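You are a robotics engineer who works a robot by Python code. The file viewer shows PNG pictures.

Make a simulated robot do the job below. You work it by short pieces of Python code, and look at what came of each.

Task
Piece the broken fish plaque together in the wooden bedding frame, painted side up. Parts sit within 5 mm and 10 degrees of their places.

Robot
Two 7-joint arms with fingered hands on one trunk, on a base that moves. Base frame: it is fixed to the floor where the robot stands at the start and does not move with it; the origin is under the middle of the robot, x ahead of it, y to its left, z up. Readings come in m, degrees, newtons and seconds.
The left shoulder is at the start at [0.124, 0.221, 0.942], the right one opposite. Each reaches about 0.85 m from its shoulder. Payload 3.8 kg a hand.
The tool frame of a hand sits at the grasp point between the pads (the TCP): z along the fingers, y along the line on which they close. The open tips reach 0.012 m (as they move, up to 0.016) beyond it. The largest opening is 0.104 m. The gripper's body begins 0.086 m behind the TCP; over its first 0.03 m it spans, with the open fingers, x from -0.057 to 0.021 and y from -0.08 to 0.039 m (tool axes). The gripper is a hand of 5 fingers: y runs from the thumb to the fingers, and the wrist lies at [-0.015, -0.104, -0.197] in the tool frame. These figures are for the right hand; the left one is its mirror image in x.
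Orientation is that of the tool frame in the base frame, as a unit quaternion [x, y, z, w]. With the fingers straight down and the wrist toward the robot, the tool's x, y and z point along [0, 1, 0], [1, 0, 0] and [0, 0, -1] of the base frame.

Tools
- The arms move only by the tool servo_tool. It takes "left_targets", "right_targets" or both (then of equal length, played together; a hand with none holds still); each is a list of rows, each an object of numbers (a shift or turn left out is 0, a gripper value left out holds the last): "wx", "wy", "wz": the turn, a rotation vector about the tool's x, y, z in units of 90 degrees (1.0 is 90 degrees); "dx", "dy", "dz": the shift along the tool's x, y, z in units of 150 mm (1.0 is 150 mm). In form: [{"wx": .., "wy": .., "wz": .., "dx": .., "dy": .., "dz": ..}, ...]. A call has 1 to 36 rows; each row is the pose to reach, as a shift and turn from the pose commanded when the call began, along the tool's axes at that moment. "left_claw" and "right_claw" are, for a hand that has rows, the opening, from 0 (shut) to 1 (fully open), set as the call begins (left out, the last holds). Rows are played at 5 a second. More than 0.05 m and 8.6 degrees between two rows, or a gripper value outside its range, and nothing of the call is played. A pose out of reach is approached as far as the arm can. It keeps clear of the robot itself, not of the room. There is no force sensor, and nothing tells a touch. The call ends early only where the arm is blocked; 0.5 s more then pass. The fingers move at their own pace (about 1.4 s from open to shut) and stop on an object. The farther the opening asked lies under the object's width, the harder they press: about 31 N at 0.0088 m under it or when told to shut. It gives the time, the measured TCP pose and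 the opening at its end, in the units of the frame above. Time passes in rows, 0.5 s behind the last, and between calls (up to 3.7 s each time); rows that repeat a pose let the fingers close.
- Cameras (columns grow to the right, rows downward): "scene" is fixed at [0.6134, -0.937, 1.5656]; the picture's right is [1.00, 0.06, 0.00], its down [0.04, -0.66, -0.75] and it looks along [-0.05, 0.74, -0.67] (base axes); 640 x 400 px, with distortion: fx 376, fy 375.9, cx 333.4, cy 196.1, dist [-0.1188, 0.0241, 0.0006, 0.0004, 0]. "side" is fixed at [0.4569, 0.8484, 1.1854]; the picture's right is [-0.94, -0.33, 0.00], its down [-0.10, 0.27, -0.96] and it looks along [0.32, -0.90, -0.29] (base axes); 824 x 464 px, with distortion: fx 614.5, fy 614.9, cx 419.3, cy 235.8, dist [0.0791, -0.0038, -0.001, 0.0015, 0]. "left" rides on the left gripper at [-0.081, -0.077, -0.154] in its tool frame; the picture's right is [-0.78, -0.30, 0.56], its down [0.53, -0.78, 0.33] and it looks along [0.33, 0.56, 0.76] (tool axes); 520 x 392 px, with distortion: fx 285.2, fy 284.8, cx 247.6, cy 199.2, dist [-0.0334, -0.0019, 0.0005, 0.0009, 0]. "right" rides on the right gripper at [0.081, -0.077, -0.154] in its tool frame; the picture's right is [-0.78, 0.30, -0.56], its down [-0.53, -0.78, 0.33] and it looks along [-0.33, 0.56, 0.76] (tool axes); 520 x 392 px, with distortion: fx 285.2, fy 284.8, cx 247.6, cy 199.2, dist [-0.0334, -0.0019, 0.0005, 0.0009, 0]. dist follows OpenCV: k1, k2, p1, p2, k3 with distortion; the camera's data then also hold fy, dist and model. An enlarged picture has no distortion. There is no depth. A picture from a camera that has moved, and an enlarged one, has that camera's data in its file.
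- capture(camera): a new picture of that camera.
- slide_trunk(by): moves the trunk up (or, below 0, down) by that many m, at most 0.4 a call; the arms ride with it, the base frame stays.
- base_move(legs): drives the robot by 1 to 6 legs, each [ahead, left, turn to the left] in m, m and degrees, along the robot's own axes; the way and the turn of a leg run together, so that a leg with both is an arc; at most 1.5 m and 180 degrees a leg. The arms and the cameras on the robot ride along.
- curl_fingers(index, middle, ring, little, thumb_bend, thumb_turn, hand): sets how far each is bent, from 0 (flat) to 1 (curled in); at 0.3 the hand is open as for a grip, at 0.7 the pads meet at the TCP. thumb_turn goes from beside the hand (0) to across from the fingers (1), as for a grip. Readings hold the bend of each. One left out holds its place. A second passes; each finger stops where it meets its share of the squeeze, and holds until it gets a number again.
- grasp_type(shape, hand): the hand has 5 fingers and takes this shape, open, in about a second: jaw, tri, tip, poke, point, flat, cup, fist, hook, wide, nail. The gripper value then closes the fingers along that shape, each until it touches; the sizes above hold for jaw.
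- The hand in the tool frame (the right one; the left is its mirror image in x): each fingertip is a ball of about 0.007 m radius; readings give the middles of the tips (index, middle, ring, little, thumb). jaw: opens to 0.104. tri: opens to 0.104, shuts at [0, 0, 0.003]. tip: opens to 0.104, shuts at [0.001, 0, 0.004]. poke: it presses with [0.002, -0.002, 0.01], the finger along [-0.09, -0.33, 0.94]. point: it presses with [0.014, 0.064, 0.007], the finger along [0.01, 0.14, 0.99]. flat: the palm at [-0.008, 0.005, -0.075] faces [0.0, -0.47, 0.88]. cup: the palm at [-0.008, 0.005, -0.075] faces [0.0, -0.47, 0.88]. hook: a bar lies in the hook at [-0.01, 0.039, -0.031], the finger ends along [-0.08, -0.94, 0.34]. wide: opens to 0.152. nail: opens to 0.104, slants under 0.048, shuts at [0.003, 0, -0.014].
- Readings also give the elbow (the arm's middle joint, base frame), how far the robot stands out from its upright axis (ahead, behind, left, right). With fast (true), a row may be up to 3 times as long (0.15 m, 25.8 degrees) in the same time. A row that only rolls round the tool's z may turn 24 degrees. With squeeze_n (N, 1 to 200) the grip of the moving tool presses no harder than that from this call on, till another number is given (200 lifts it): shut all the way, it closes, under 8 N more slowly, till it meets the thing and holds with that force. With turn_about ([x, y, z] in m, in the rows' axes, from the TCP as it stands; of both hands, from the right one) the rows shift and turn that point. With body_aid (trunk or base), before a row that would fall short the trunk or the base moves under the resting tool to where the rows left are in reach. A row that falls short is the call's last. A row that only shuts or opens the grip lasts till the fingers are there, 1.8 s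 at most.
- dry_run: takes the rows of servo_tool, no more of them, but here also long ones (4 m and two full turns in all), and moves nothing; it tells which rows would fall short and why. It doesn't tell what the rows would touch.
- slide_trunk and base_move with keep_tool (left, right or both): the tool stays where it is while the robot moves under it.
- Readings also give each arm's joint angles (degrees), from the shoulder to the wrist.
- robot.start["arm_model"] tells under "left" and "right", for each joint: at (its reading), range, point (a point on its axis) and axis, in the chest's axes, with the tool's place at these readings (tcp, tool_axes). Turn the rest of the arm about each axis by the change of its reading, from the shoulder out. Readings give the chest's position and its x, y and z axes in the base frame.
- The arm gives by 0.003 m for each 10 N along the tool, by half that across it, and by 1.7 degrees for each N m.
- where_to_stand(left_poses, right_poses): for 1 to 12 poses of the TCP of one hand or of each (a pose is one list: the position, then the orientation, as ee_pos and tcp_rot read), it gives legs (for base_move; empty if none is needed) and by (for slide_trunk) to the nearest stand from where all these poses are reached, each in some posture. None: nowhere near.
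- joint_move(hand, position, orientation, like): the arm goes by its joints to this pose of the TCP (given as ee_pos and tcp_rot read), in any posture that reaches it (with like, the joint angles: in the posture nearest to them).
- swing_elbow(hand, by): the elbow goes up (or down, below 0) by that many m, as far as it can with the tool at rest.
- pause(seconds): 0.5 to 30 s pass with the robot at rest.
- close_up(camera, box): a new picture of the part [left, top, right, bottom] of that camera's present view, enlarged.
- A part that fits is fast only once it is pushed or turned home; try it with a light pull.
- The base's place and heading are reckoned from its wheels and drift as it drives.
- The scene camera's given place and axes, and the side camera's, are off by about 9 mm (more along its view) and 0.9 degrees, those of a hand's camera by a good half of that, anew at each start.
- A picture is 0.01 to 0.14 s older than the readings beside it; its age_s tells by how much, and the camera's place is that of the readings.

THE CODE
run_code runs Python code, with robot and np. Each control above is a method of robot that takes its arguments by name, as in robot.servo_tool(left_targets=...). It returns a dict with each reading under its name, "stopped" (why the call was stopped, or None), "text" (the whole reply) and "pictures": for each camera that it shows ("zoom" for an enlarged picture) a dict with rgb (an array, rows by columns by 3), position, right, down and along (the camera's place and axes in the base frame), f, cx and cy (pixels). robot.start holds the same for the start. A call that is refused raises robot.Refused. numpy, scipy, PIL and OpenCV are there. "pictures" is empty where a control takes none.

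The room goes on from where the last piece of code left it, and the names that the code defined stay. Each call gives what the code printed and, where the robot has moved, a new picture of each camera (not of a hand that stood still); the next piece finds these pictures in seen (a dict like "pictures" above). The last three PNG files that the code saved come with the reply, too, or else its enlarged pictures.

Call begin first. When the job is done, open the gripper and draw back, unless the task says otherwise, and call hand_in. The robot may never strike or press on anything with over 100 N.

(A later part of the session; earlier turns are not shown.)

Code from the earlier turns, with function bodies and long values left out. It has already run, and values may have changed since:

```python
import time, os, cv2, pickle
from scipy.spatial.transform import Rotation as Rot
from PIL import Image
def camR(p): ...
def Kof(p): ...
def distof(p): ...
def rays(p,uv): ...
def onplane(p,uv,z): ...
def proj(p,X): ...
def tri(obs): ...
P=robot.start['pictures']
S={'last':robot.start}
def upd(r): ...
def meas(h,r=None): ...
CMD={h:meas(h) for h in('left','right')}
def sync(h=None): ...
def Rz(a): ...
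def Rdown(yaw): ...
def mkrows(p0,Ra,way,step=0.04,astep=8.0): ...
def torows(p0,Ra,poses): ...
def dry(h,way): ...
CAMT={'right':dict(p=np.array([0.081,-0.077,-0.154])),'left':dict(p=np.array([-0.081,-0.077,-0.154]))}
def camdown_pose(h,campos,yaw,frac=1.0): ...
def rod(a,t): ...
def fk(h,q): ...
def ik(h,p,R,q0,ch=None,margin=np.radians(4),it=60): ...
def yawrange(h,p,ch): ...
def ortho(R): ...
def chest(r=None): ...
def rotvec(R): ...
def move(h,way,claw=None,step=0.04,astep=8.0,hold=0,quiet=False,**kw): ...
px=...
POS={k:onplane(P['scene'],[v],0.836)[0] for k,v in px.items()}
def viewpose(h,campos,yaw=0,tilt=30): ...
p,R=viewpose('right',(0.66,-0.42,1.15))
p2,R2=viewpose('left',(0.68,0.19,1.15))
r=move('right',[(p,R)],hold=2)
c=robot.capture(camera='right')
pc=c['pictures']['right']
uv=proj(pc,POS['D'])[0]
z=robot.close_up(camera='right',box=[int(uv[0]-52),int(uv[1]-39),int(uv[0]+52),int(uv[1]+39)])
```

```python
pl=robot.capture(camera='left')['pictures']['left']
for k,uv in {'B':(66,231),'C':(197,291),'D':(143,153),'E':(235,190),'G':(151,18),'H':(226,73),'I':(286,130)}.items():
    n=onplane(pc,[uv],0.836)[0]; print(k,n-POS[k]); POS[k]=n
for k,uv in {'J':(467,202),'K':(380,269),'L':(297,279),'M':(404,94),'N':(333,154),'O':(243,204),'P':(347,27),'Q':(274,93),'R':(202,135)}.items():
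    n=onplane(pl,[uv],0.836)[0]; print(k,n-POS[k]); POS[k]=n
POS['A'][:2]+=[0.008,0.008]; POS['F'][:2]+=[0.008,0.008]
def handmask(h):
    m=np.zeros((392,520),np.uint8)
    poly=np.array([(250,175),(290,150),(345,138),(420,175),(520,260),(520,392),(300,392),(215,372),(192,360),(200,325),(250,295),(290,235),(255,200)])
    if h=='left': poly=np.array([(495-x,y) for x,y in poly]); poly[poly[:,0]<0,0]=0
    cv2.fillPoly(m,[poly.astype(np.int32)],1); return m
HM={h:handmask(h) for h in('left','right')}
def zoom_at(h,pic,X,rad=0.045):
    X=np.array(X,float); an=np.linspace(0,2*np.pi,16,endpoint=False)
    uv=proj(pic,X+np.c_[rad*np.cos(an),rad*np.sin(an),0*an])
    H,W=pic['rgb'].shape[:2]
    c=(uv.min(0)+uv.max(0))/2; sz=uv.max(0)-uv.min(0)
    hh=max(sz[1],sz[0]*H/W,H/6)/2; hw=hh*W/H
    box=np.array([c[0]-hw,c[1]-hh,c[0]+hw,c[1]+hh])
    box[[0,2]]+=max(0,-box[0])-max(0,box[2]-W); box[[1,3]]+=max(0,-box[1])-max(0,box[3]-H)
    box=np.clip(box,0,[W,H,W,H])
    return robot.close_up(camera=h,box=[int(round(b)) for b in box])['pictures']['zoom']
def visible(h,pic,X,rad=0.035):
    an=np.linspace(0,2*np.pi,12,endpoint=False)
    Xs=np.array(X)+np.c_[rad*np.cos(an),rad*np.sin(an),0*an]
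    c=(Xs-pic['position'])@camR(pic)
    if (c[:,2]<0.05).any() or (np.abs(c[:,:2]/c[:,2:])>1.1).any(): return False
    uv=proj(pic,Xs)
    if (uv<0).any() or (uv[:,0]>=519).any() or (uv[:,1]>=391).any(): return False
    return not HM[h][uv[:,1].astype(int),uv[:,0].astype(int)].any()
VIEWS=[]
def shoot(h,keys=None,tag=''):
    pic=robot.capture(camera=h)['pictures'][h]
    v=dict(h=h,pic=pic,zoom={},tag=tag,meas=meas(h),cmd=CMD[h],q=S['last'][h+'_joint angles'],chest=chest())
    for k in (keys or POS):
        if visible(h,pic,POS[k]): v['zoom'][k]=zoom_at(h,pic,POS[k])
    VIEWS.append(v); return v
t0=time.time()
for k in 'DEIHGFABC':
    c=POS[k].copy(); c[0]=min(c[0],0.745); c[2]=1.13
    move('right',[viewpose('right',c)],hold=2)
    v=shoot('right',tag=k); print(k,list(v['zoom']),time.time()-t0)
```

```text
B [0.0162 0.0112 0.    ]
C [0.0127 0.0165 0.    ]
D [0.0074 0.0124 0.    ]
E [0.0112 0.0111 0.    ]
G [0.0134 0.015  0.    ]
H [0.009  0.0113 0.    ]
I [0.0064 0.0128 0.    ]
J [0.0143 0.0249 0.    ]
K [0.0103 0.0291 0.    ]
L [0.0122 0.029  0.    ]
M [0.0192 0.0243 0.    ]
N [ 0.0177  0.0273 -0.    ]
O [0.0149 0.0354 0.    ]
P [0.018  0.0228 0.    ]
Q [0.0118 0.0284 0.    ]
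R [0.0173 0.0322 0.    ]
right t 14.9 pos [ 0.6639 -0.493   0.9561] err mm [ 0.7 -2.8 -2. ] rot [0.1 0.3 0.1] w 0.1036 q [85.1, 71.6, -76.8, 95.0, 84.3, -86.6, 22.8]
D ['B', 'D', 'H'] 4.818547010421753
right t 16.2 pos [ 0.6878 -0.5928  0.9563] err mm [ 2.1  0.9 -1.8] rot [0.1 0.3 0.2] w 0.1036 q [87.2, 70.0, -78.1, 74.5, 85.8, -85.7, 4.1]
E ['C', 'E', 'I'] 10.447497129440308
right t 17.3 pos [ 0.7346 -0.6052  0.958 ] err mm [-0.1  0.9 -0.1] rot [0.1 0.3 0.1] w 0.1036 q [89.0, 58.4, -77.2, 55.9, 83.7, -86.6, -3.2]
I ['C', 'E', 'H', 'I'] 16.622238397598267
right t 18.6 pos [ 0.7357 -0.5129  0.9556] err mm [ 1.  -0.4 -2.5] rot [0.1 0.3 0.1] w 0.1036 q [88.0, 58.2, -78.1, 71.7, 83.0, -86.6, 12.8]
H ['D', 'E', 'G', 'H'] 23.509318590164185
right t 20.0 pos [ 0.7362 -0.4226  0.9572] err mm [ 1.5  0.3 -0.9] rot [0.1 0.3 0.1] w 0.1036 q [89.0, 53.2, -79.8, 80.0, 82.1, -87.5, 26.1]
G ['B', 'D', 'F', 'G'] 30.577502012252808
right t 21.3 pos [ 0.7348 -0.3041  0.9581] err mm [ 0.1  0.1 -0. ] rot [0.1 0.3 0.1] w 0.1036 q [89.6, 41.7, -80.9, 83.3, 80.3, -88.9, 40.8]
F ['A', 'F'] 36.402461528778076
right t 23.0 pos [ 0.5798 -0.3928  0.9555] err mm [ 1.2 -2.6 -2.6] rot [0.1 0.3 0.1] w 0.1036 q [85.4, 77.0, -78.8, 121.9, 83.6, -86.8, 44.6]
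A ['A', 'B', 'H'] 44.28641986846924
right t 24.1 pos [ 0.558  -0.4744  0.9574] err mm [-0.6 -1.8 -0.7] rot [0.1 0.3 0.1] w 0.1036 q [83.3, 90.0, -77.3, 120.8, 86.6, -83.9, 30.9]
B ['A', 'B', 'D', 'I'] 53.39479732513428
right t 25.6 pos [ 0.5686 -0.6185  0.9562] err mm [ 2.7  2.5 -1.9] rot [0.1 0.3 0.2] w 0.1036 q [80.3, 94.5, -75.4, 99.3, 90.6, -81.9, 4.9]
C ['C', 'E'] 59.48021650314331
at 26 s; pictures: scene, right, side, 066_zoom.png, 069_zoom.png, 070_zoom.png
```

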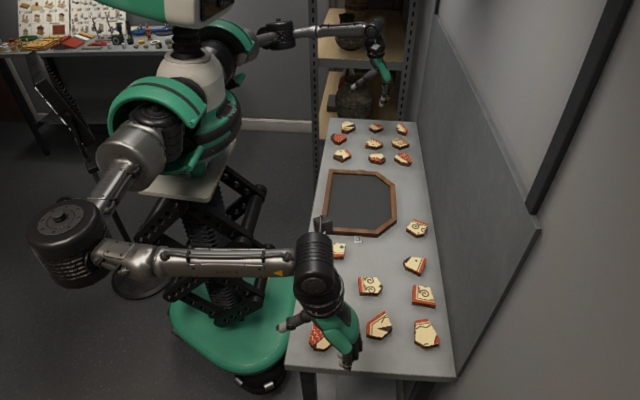

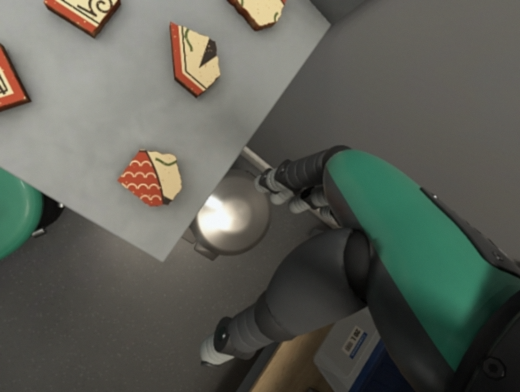

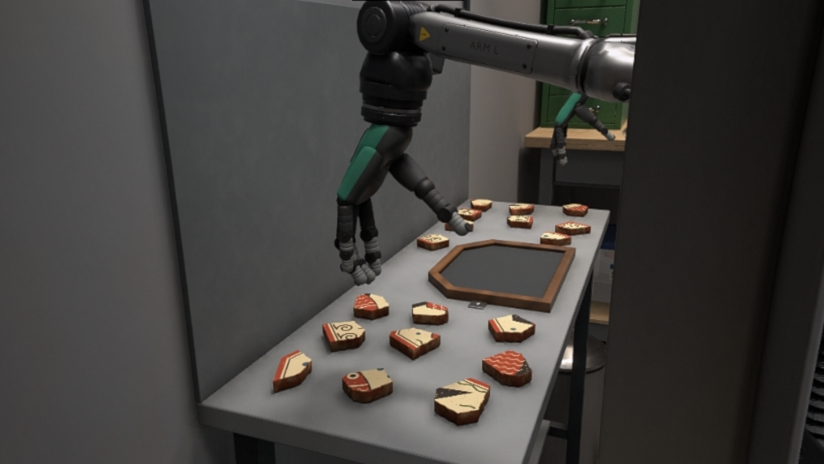

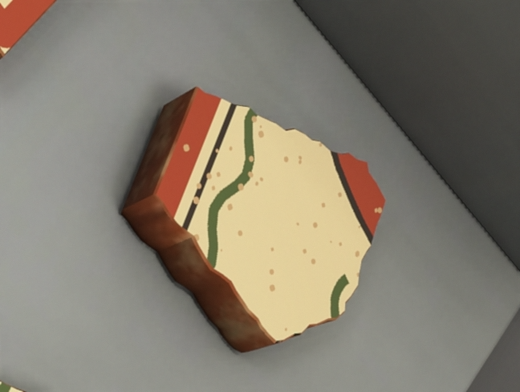

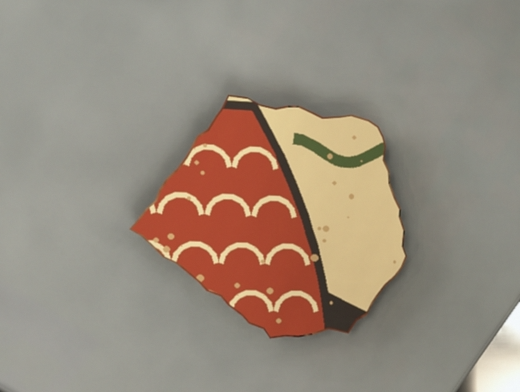

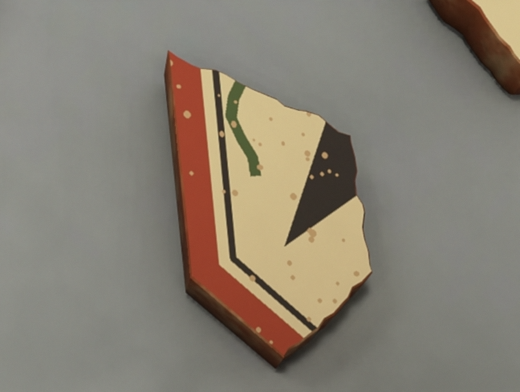

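```python
print(onplane(P['scene'],[(318,176),(315,170),(230,131)],0.0))
print(tri([(P['scene'],(353,95)),(P['left'],(128,345))]))
print(S['last']['left_elbow'],S['last']['stands out'])
z=robot.close_up(camera='scene',box=[240,0,480,190])
```

```text
[[ 0.3881  1.0086  0.    ]
 [ 0.3617  1.0723  0.    ]
 [-0.3598  1.5336  0.    ]]
[0.6145 0.5193 0.8553]
[0.3626, 0.3705, 1.1497] [0.556, 0.377, 0.554, 0.566]
at 26 s; pictures: 072_zoom.png
```

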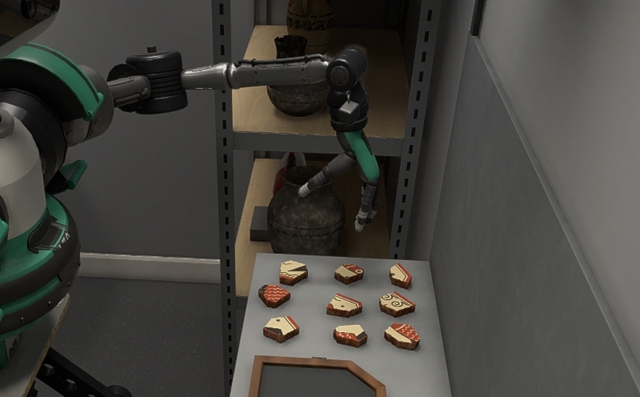

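```python
d1=rays(P['scene'],[(316,60)])[0]; 
for y in (0.5,0.6,0.7,0.8):
    X=P['scene']['position']+d1*(y+0.937)/d1[1]; print(y,X,proj(P['side'],X))
d1=rays(P['scene'],[(360,68)])[0]
for y in (0.5,0.6,0.7,0.8):
    X=P['scene']['position']+d1*(y+0.937)/d1[1]; print('shelf edge',y,X,proj(pl,X))
print(tri([(pl,(100,335)),(P['scene'],(353,100))]))
```

```text
0.5 [0.4541 0.5    0.996 ] [[619.6224 382.0471]]
0.6 [0.443  0.6    0.9564] [[631.5279 574.2066]]
0.7 [0.4319 0.7    0.9167] [[661.0796 958.82  ]]
0.8 [0.4209 0.8    0.8771] [[ 760.3567 2146.9746]]
shelf edge 0.5 [0.6284 0.5    0.9675] [[ 89.1428 393.5293]]
shelf edge 0.6 [0.6294 0.6    0.9258] [[ 71.1428 391.248 ]]
shelf edge 0.7 [0.6305 0.7    0.8842] [[ 59.5104 389.7302]]
shelf edge 0.8 [0.6315 0.8    0.8426] [[ 51.379 388.648]]
[0.63   1.0457 0.542 ]
at 26 s; pictures: none, as the robot has not moved
```

```python
r=move('left',[((0.64,0.17,1.05),Rdown(70))],hold=1)
pa=robot.capture(camera='left')['pictures']['left']
Image.fromarray(pa['rgb']).save('a.png')
print(r['left_elbow'])
```

```text
left t 28.8 pos [0.6419 0.1696 1.049 ] err mm [ 1.9 -0.4 -1. ] rot [-0.3  0.1  0.1] w 0.1038 q [111.8, 61.2, -95.8, 120.7, 69.9, -114.9, 121.7]
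[0.399, 0.3421, 1.2229]
at 29 s; pictures: scene, left, side, a.png
```

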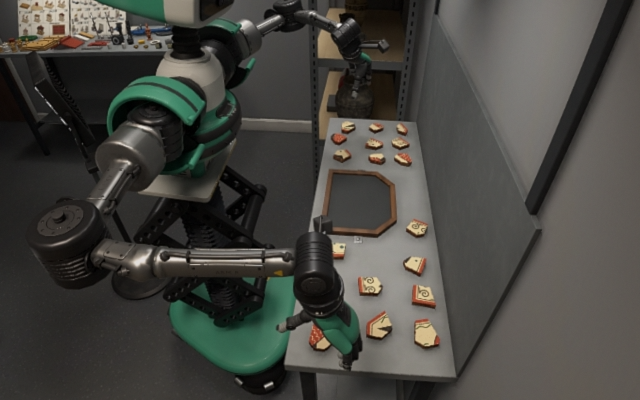

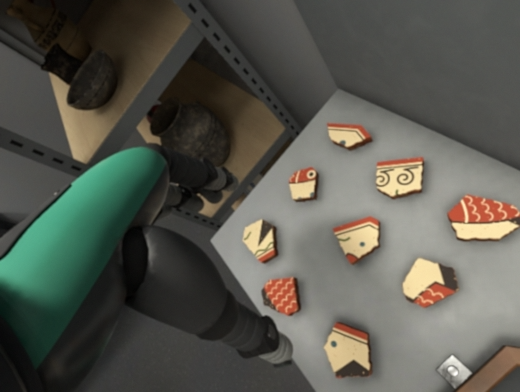

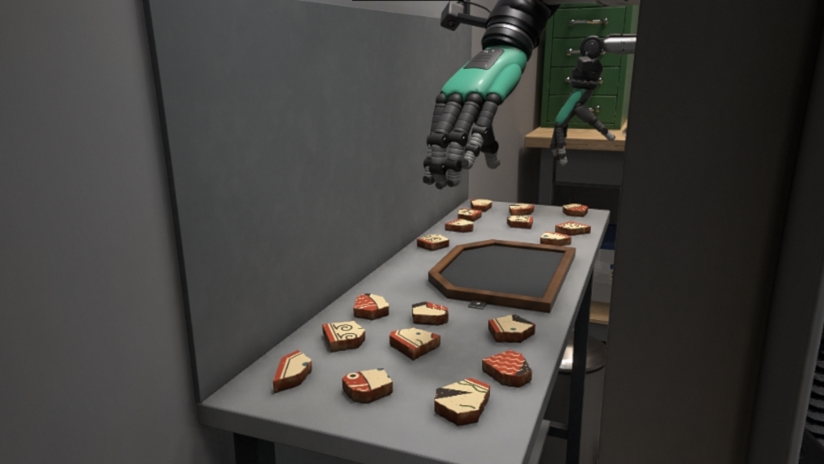

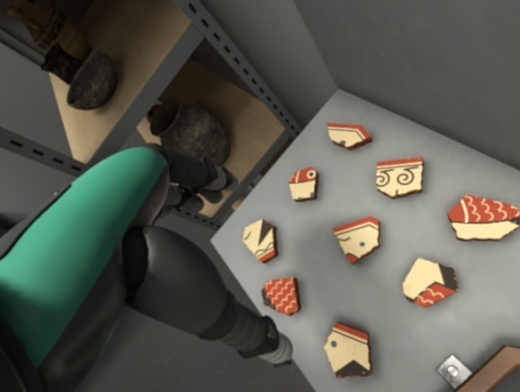

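```python
zz=z['pictures']['zoom']
print(tri([(pa,(80,165)),(zz,(233,131))]), tri([(pa,(190,22)),(zz,(405,137))]))
v=shoot('left',tag='yaw70'); print(list(v['zoom']))
```

```text
[0.4445 0.6874 0.9492] [0.8202 0.6755 0.9455]
['J', 'L', 'M', 'N', 'O', 'Q', 'R']
at 29 s; pictures: 081_zoom.png, 082_zoom.png, 083_zoom.png
```

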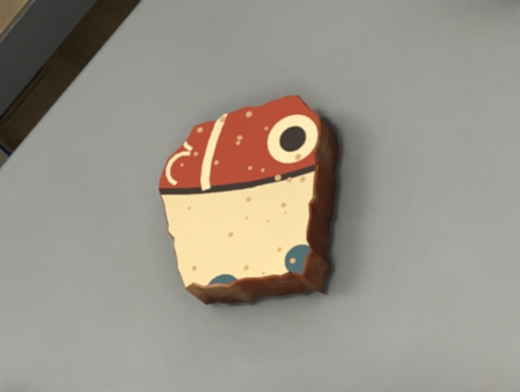

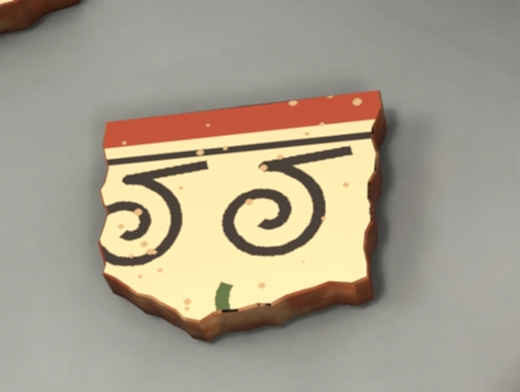

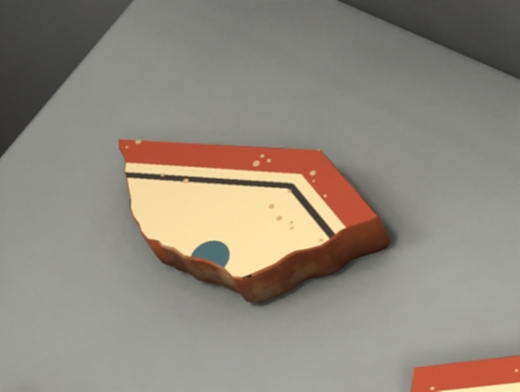

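```python
t0=time.time()
for k in 'NORQPMJKL':
    c=POS[k].copy(); c[0]=min(c[0],0.745); c[2]=1.13
    move('left',[viewpose('left',c)],hold=2)
    v=shoot('left',tag=k); print(k,list(v['zoom']),S['last']['left_elbow'])
def orthoimg(pic,c,z,half=0.05,res=0.0002,interp=cv2.INTER_LINEAR):
    # picture: right = -y, up = +x
    hx,hy=(half,half) if np.isscalar(half) else half
    nr,nc=int(round(2*hx/res)),int(round(2*hy/res))
    rr,cc=np.mgrid[0:nr,0:nc]
    X=np.stack([c[0]-(rr-(nr-1)/2)*res,c[1]-(cc-(nc-1)/2)*res,np.full(rr.shape,z)],-1).reshape(-1,3)
    uv=proj(pic,X).astype(np.float32).reshape(nr,nc,2)
    return cv2.remap(pic['rgb'],uv[...,0],uv[...,1],interp)
def label(im,t,org=(5,22),col=(255,255,255)):
    im=np.ascontiguousarray(im); cv2.putText(im,t,org,cv2.FONT_HERSHEY_SIMPLEX,0.8,col,2); return im
def grid(ims,n):
    ims=list(ims)
    while len(ims)%n: ims.append(np.zeros_like(ims[0]))
    return np.vstack([np.hstack(ims[i:i+n]) for i in range(0,len(ims),n)])
TOPV={v['tag']:v for v in VIEWS if v['tag'] in POS}
ims=[label(orthoimg(TOPV[k]['zoom'][k],POS[k],0.836,0.045,0.0003),k) for k in sorted(POS)]
Image.fromarray(grid(ims,6)).save('pieces.png')
```

```text
left t 31.4 pos [0.6917 0.272  0.9597] err mm [ 2.3 -1.2  1.6] rot [-0.2 -0.  -0.1] w 0.1038 q [103.2, 67.3, -98.8, 85.5, 91.0, -81.3, 17.9]
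N ['K', 'M', 'N', 'Q'] [0.3796, 0.3611, 1.1928]
left t 32.5 pos [0.7005 0.39   0.9551] err mm [ 0.9  1.2 -3. ] rot [-0.3  0.2  0. ] w 0.1038 q [99.7, 66.5, -95.5, 63.5, 93.0, -81.7, -3.2]
O ['L', 'O', 'R'] [0.3828, 0.3617, 1.1874]
left t 33.7 pos [0.7364 0.3843 0.9554] err mm [ 1.7 -1.4 -2.7] rot [-0.1 -0.1  0. ] w 0.1038 q [102.2, 57.8, -100.2, 52.0, 96.6, -80.8, -6.3]
R ['L', 'O', 'Q', 'R'] [0.4224, 0.3333, 1.189]
left t 35.0 pos [0.7386 0.288  0.9578] err mm [ 3.9  0.3 -0.3] rot [ 0. -0.  0.] w 0.1038 q [102.3, 58.5, -98.3, 69.7, 92.8, -81.2, 11.0]
Q ['K', 'L', 'N', 'O', 'P', 'Q'] [0.4179, 0.3352, 1.1945]
left t 36.2 pos [0.7378 0.1908 0.9568] err mm [ 3.1 -1.4 -1.3] rot [-0.1 -0.1  0. ] w 0.1038 q [105.1, 53.3, -101.7, 79.3, 93.1, -79.9, 25.6]
P ['J', 'M', 'N', 'P'] [0.4353, 0.3187, 1.1977]
left t 37.3 pos [0.6996 0.1834 0.9566] err mm [ 0.3 -4.1 -1.5] rot [-0.1 -0.1  0. ] w 0.1038 q [105.7, 60.1, -101.3, 91.3, 91.1, -80.6, 31.0]
M ['J', 'M', 'N', 'P'] [0.4089, 0.3414, 1.1965]
left t 38.6 pos [0.5866 0.1943 0.9572] err mm [ 5.2 -3.4 -0.9] rot [-0.1 -0.1  0. ] w 0.1038 q [106.0, 81.3, -99.2, 119.0, 87.2, -83.9, 37.8]
J ['J', 'K', 'M', 'Q', 'R'] [0.316, 0.3874, 1.1831]
left t 39.8 pos [0.5643 0.298  0.9571] err mm [ 2.  -0.9 -1. ] rot [-0.1 -0.1 -0.1] w 0.1038 q [104.1, 93.4, -96.4, 113.0, 87.9, -84.6, 19.7]
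K ['J', 'K', 'N', 'O', 'R'] [0.2546, 0.3964, 1.1727]
left t 41.0 pos [0.5953 0.3785 0.9582] err mm [ 2.  -3.7  0.1] rot [-0.1 -0.1 -0.1] w 0.1038 q [102.1, 89.3, -94.5, 94.3, 89.8, -84.2, 4.9]
L ['K', 'L', 'O'] [0.2717, 0.3932, 1.1754]
at 41 s; pictures: scene, left, side, pieces.png
```

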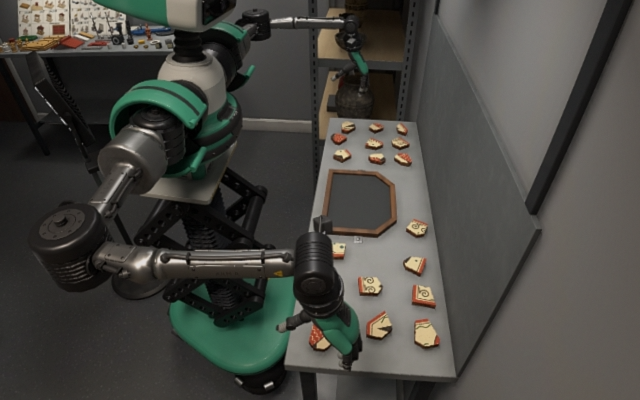

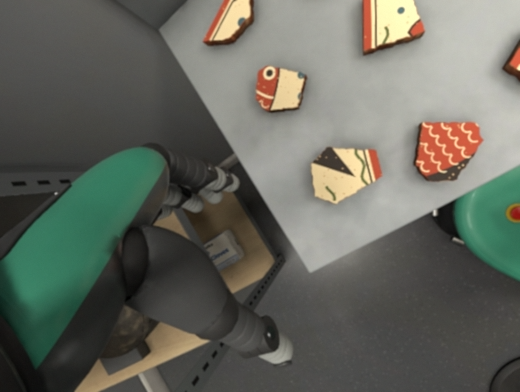

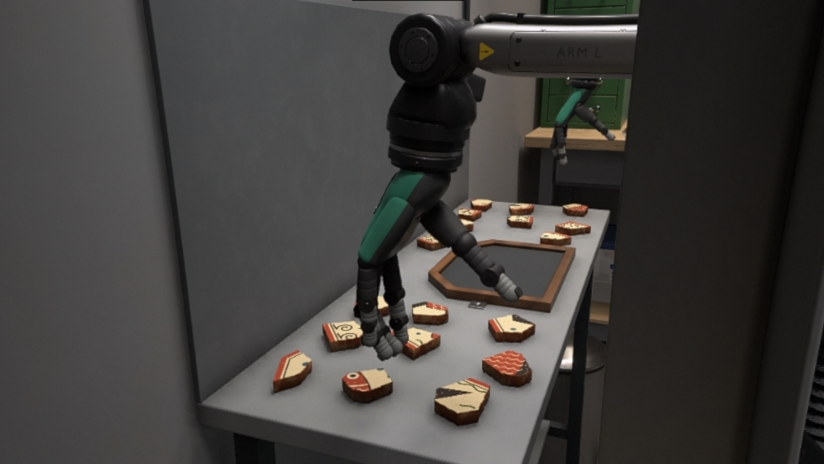

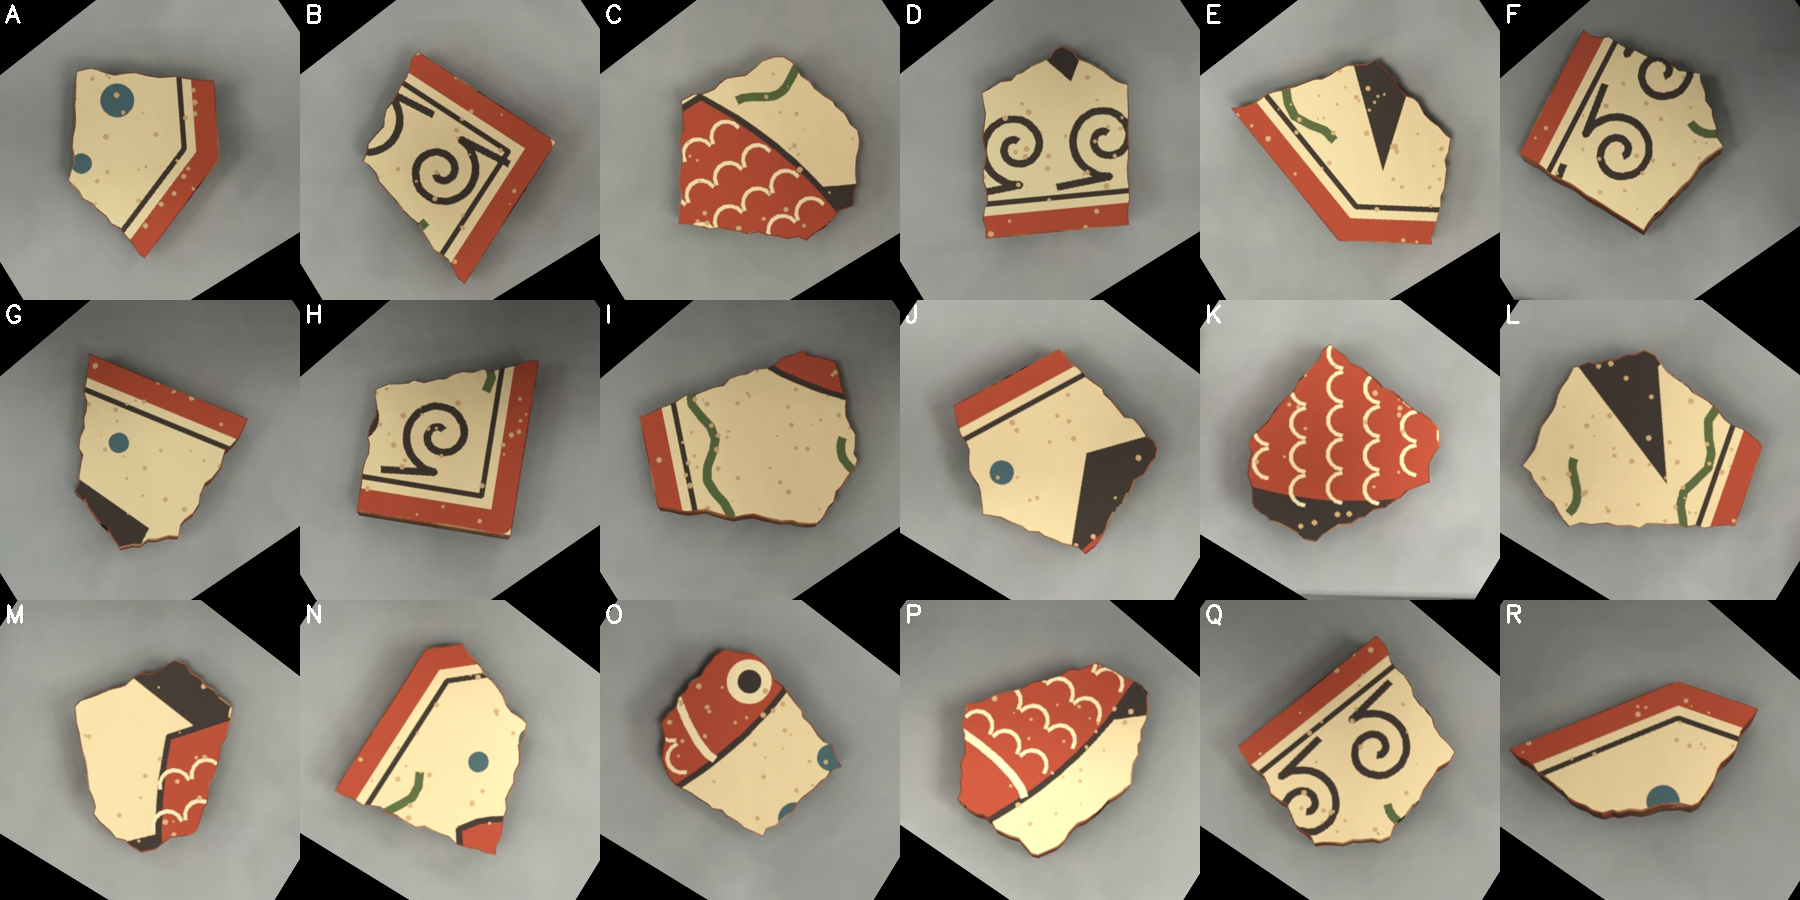

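```python
move('right',[viewpose('right',(0.65,-0.11,1.2))],hold=2)
pf=robot.capture(camera='right')['pictures']['right']
im=orthoimg(pf,(0.655,-0.105),0.836,(0.14,0.18),0.0004)
Image.fromarray(im).save('a.png')
```

```text
right t 44.1 pos [ 0.6417 -0.1928  1.0243] err mm [ 2.  -1.8 -3.8] rot [0.1 0.1 0.1] w 0.1036 q [95.4, 36.2, -76.7, 102.5, 85.5, -99.6, 65.2]
at 44 s; pictures: scene, right, side, a.png
```

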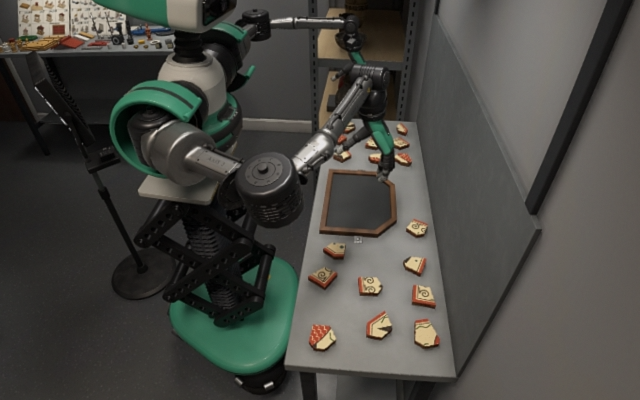

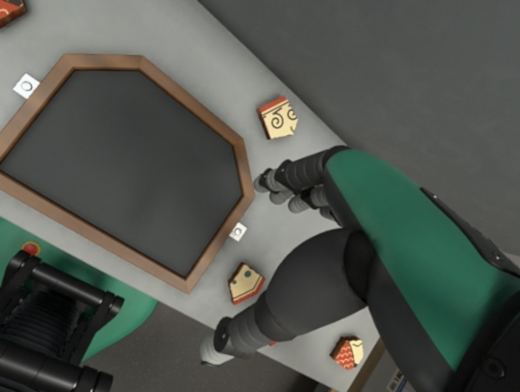

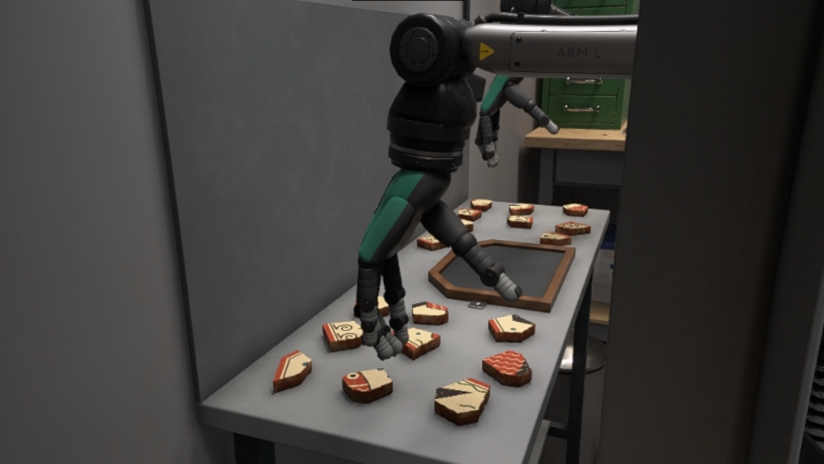

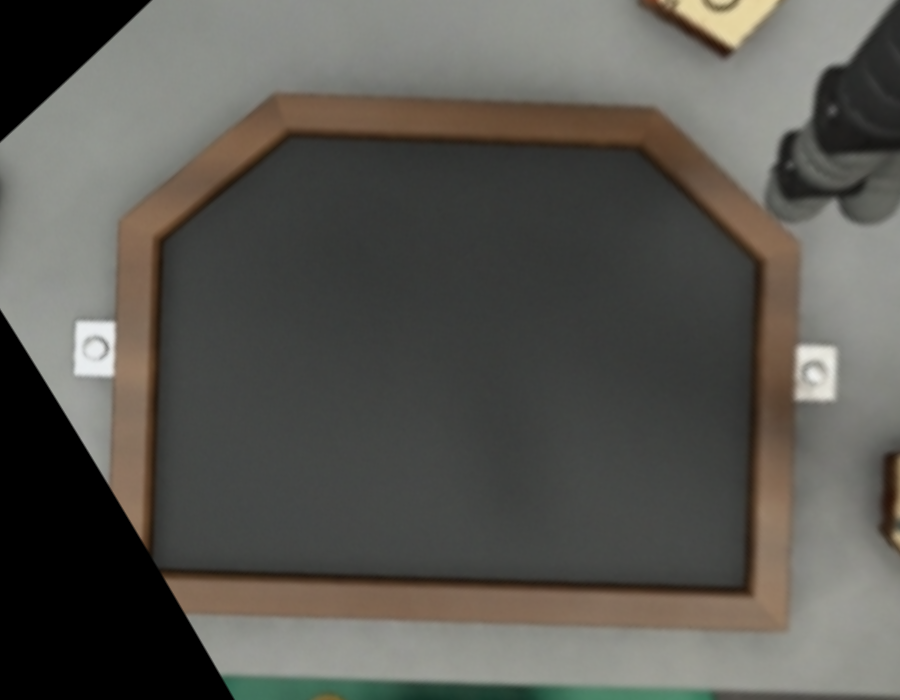

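```python
def o2w(u,v,c=(0.655,-0.105),res=0.0004,sz=(900,700),z=0.836): return np.array([c[0]-(v-(sz[1]-1)/2)*res,c[1]-(u-(sz[0]-1)/2)*res,z])
FP={'f0':o2w(147,575),'f1':o2w(157,238),'f2':o2w(287,130),'f3':o2w(645,144),'f4':o2w(762,258),'f5':o2w(752,595)}
print(FP)
PIECES=sorted(POS)
POS.update(FP)
v=shoot('right',tag='fr0'); print(list(v['zoom']))
for c,yaw,tilt in (((0.62,-0.03,1.14),0,30),((0.60,-0.20,1.14),0,30),((0.70,-0.12,1.14),0,30),((0.52,-0.10,1.16),0,0),((0.56,-0.20,1.14),45,0),((0.64,-0.26,1.14),90,0),((0.62,-0.12,1.16),-45,10),((0.60,-0.28,1.14),-45,0),((0.55,-0.42,1.14),50,0)):
    pp,RR=viewpose('right',c,yaw,tilt)
    d=dry('right',[(pp,RR)])['text']
    if 'every row' not in d: print(c,yaw,d); continue
    move('right',[(pp,RR)],hold=2)
    v=shoot('right',tag='cal'); print(c,yaw,list(v['zoom']))
```

```text
{'f0': array([0.5648, 0.016 , 0.836 ]), 'f1': array([0.6996, 0.012 , 0.836 ]), 'f2': array([ 0.7428, -0.04  ,  0.836 ]), 'f3': array([ 0.7372, -0.1832,  0.836 ]), 'f4': array([ 0.6916, -0.23  ,  0.836 ]), 'f5': array([ 0.5568, -0.226 ,  0.836 ])}
['F', 'f1', 'f2', 'f3', 'f5']
right t 45.4 pos [ 0.6102 -0.1119  0.9655] err mm [ 0.5 -0.9 -2.6] rot [0.1 0.1 0.1] w 0.1036 q [90.3, 25.1, -81.0, 102.9, 79.2, -95.7, 76.2]
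(0.62, -0.03, 1.14) 0 ['f0', 'f1', 'f2']
right t 47.0 pos [ 0.5898 -0.2806  0.9652] err mm [ 0.1  0.4 -2.9] rot [0.1 0.1 0.1] w 0.1036 q [88.2, 57.9, -78.2, 120.8, 82.6, -92.9, 61.8]
(0.6, -0.2, 1.14) 0 ['A', 'F', 'G', 'f3', 'f4', 'f5']
right t 48.6 pos [ 0.688  -0.1988  0.9656] err mm [-1.7  2.2 -2.5] rot [0.1 0.1 0.1] w 0.1036 q [90.3, 33.6, -80.2, 92.5, 79.4, -92.8, 57.6]
(0.7, -0.12, 1.14) 0 ['f2', 'f4', 'f5']
right t 50.0 pos [ 0.5969 -0.1803  1.0036] err mm [-0.1  0.7 -2.4] rot [ 0.2 -0.1 -0. ] w 0.1036 q [94.3, 44.5, -82.1, 136.1, 56.2, -95.3, 88.2]
(0.52, -0.1, 1.16) 0 ['f1', 'f2', 'f3', 'f4']
right t 51.8 pos [ 0.6722 -0.2029  0.986 ] err mm [ 0.5 -0.1  0. ] rot [0.3 0.1 0.1] w 0.1036 q [88.9, 55.5, -80.5, 118.0, 76.1, -59.6, 19.8]
(0.56, -0.2, 1.14) 45 ['M', 'P', 'f1', 'f2', 'f3']
right t 53.5 pos [ 0.721  -0.1831  0.9849] err mm [-0.  -0.1 -1.1] rot [-0.1 -0.1 -0. ] w 0.1036 q [86.5, 38.4, -74.8, 85.3, 107.9, -71.9, -47.2]
(0.64, -0.26, 1.14) 90 ['J', 'K', 'M', 'N', 'O', 'Q', 'R', 'f0', 'f1', 'f2', 'f3', 'f4']
right t 57.6 pos [ 0.598  -0.2121  0.9932] err mm [ 0.6 -0.1 -1.8] rot [-0.2  0.3  0.1] w 0.1036 q [104.7, 38.5, -92.0, 124.6, 76.4, -106.5, 128.0]
(0.62, -0.12, 1.16) -45 ['A', 'F', 'G', 'H', 'I', 'f3', 'f4', 'f5']
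right t 59.5 pos [ 0.5954 -0.3901  0.9846] err mm [-1.8  1.6 -1.4] rot [ 0.1  0.1 -0.2] w 0.1036 q [109.8, 73.9, -102.7, 139.6, 57.8, -100.0, 108.1]
(0.6, -0.28, 1.14) -45 ['A', 'B', 'D', 'E', 'G', 'H', 'I']
right t 62.5 pos [ 0.6627 -0.413   0.9855] err mm [ 1.2  0.1 -0.5] rot [ 0.1 -0.3  0.1] w 0.1036 q [103.4, 84.1, -96.9, 111.4, 107.1, -56.0, -27.9]
(0.55, -0.42, 1.14) 50 ['A', 'B', 'D', 'F', 'f2', 'f3', 'f4']
at 63 s; pictures: scene, right, side, 229_zoom.png, 230_zoom.png, 231_zoom.png
```

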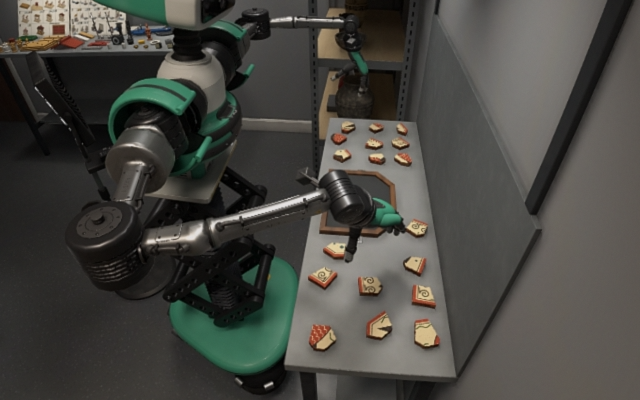

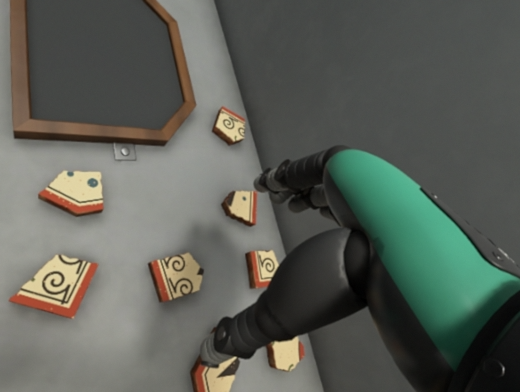

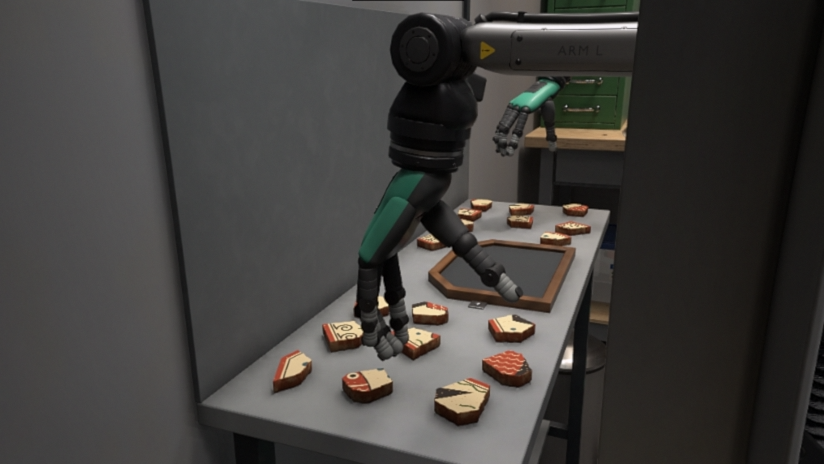

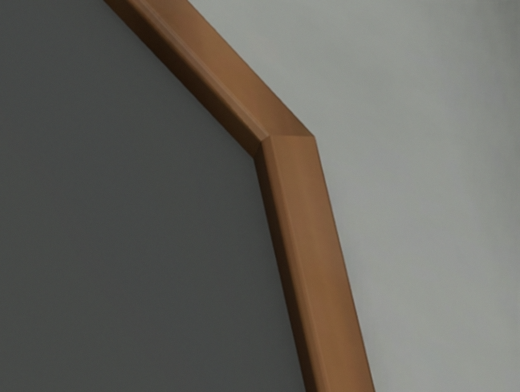

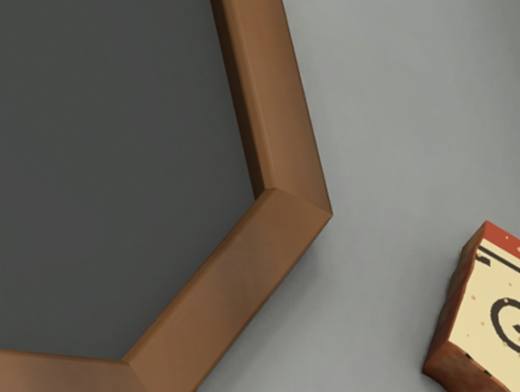

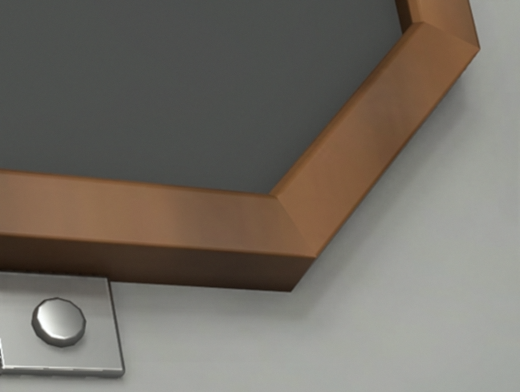

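```python
PARK={'right':(np.array([0.60,-0.48,1.0]),Rdown(0)),'left':(np.array([0.60,0.25,1.0]),Rdown(0))}
move('right',[PARK['right']])
for c,yaw,tilt in (((0.65,-0.10,1.2),0,30),((0.60,-0.19,1.14),0,30),((0.60,-0.02,1.14),0,30),((0.70,-0.10,1.14),0,30),((0.52,-0.12,1.16),0,0),((0.56,-0.02,1.14),-45,0),((0.64,0.04,1.14),-90,0),((0.62,-0.10,1.16),45,10),((0.60,0.06,1.14),45,0),((0.55,0.20,1.14),-50,0)):
    pp,RR=viewpose('left',c,yaw,tilt)
    d=dry('left',[(pp,RR)])['text']
    if 'every row' not in d: print(c,yaw,d); continue
    move('left',[(pp,RR)],hold=2)
    v=shoot('left',tag='cal'); print(c,yaw,list(v['zoom']))
move('left',[PARK['left']])
pickle.dump((VIEWS,POS),open('views.pkl','wb'))
```

```text
right t 64.8 pos [ 0.6005 -0.4798  1.0003] err mm [0.5 0.2 0.3] rot [ 0.2 -0.1  0.2] w 0.1036 q [104.0, 104.8, -92.6, 133.8, 72.8, -62.6, 33.0]
left t 67.7 pos [ 0.6393 -0.0165  1.0292] err mm [-0.4  2.5  1.1] rot [ 0. -0.  0.] w 0.1038 q [105.7, 42.0, -89.1, 104.7, 92.5, -91.9, 62.6]
(0.65, -0.1, 1.2) 0 ['f0', 'f2', 'f3', 'f4']
left t 68.9 pos [ 0.5881 -0.1079  0.9683] err mm [-1.6  1.1  0.2] rot [-0.1 -0.1  0. ] w 0.1038 q [102.4, 30.2, -93.4, 110.0, 87.9, -86.5, 79.8]
(0.6, -0.19, 1.14) 0 ['f3', 'f4', 'f5']
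left t 70.6 pos [0.592  0.0617 0.9669] err mm [ 2.3  0.7 -1.2] rot [-0.1 -0.1 -0.1] w 0.1038 q [102.4, 61.1, -94.3, 120.5, 87.1, -85.6, 59.4]
(0.6, -0.02, 1.14) 0 ['J', 'P', 'f0', 'f1', 'f2']
left t 72.0 pos [ 0.6923 -0.0196  0.9676] err mm [ 2.6 -0.6 -0.5] rot [-0.1 -0.1  0. ] w 0.1038 q [100.9, 36.1, -93.9, 92.4, 88.0, -84.8, 56.4]
(0.7, -0.1, 1.14) 0 ['f1', 'f2', 'f3']
left t 73.4 pos [ 0.6008 -0.0394  1.0049] err mm [ 3.8 -0.4 -1.1] rot [-0.1 -0.1  0.2] w 0.1038 q [108.6, 48.6, -95.8, 137.1, 60.8, -85.8, 90.5]
(0.52, -0.12, 1.16) 0 ['F', 'f1', 'f2', 'f3', 'f4']
left t 75.0 pos [ 0.6746 -0.0181  0.9877] err mm [ 2.9 -0.9  1.7] rot [ 0.   0.3 -0.2] w 0.1038 q [101.5, 57.7, -95.3, 117.4, 81.7, -52.4, 18.0]
(0.56, -0.02, 1.14) -45 ['A', 'F', 'G', 'f2', 'f3', 'f4']
left t 76.9 pos [ 0.7201 -0.0382  0.9863] err mm [-0.9 -1.2  0.3] rot [-0.1  0.2 -0.1] w 0.1038 q [95.9, 40.9, -88.3, 84.8, 118.0, -66.8, -51.9]
(0.64, 0.04, 1.14) -90 ['A', 'B', 'D', 'E', 'H', 'I', 'f1', 'f2', 'f3', 'f4', 'f5']
left t 80.7 pos [ 0.5983 -0.0109  0.9953] err mm [ 0.9 -2.9  0.3] rot [ 0.2 -0.1  0.2] w 0.1038 q [112.2, 41.1, -100.5, 126.0, 78.6, -100.0, 127.8]
(0.62, -0.1, 1.16) 45 ['M', 'P', 'Q', 'R', 'f0', 'f1', 'f2']
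left t 82.4 pos [0.6006 0.1705 0.9847] err mm [ 3.4 -1.2 -1.3] rot [ 0.   0.1 -0.2] w 0.1039 q [112.8, 77.0, -107.7, 138.7, 56.0, -96.6, 104.9]
(0.6, 0.06, 1.14) 45 ['J', 'M', 'N', 'P', 'Q', 'R']
left t 85.3 pos [0.6635 0.1919 0.9835] err mm [ 2.  -1.2 -2.5] rot [-0.   0.1 -0. ] w 0.1039 q [106.5, 84.2, -101.4, 108.8, 109.1, -56.0, -31.4]
(0.55, 0.2, 1.14) -50 ['J', 'K', 'M', 'N', 'f0', 'f1', 'f2', 'f3']
left t 87.4 pos [0.6022 0.2498 1.0002] err mm [ 2.2 -0.2  0.2] rot [-0.2  0.   0. ] w 0.1039 q [109.3, 104.8, -97.6, 132.5, 72.7, -63.4, 31.4]
at 87 s; pictures: scene, right, left, side, 319_zoom.png, 320_zoom.png, 321_zoom.png
```

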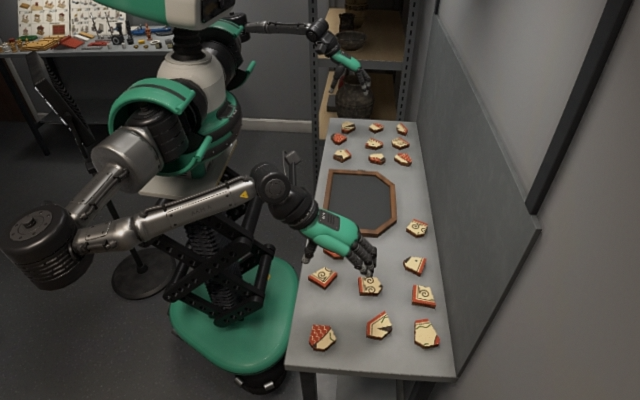

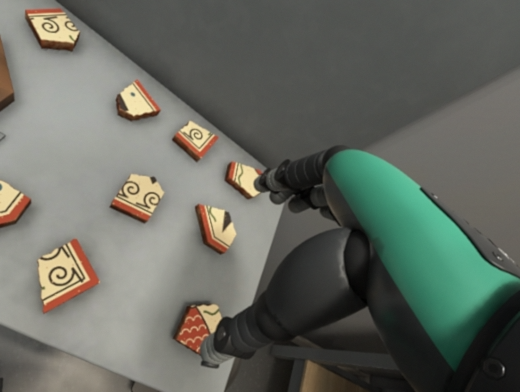

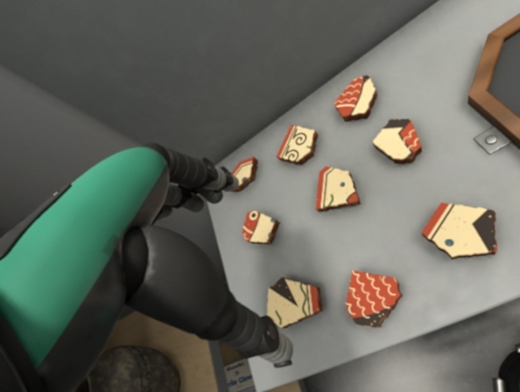

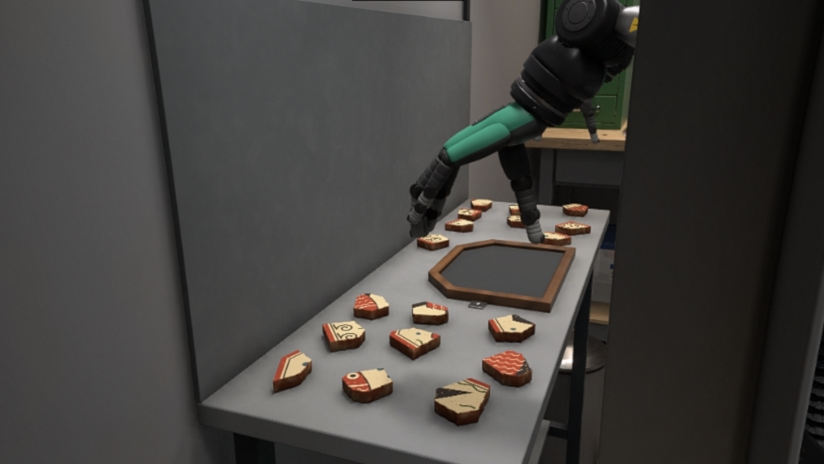

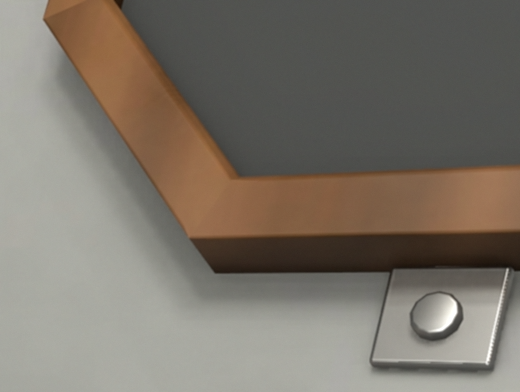

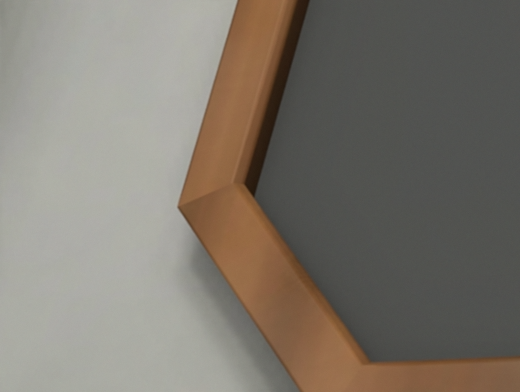

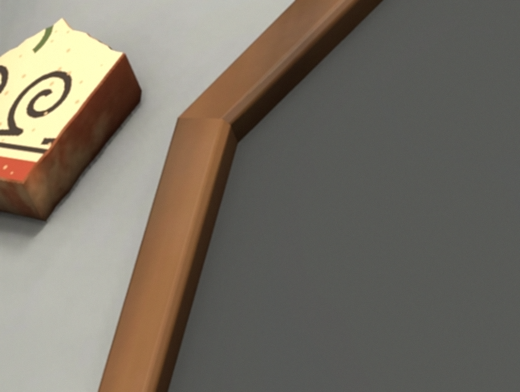

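```python
from scipy import ndimage as ndi
RES=0.00025; HALF=0.05; NP_=int(round(2*HALF/RES))
def segment(im):
    f=cv2.GaussianBlur(im,(0,0),0.8).astype(np.float32)+1
    sat=(f[...,0]-f[...,2])/f.max(2)
    chroma=(f.max(2)-f.min(2))/f.max(2)
    m=((sat>0.17)|(chroma>0.3))&(f.max(2)>8)
    m=ndi.binary_closing(m,iterations=2)
    m=ndi.binary_fill_holes(m)
    m=ndi.binary_opening(m,iterations=2)
    lab,n=ndi.label(m); c=lab[im.shape[0]//2,im.shape[1]//2]
    return lab==c
TPL={}
ims=[]
for k in PIECES:
    im=orthoimg(TOPV[k]['zoom'][k],POS[k],0.836,HALF,RES); m=segment(im); TPL[k]=(im,m)
    o=im.copy(); cs,_=cv2.findContours(m.astype(np.uint8),cv2.RETR_EXTERNAL,cv2.CHAIN_APPROX_NONE); cv2.drawContours(o,cs,-1,(0,255,255),1)
    ims.append(label(o[40:-40,40:-40],k+' %d'%(m.sum()*RES*RES*1e6)))
Image.fromarray(grid(ims,6)).save('a.png')
print(sum(TPL[k][1].sum() for k in PIECES)*RES*RES*1e6)
```

```text
39976.0625
at 87 s; pictures: a.png
```

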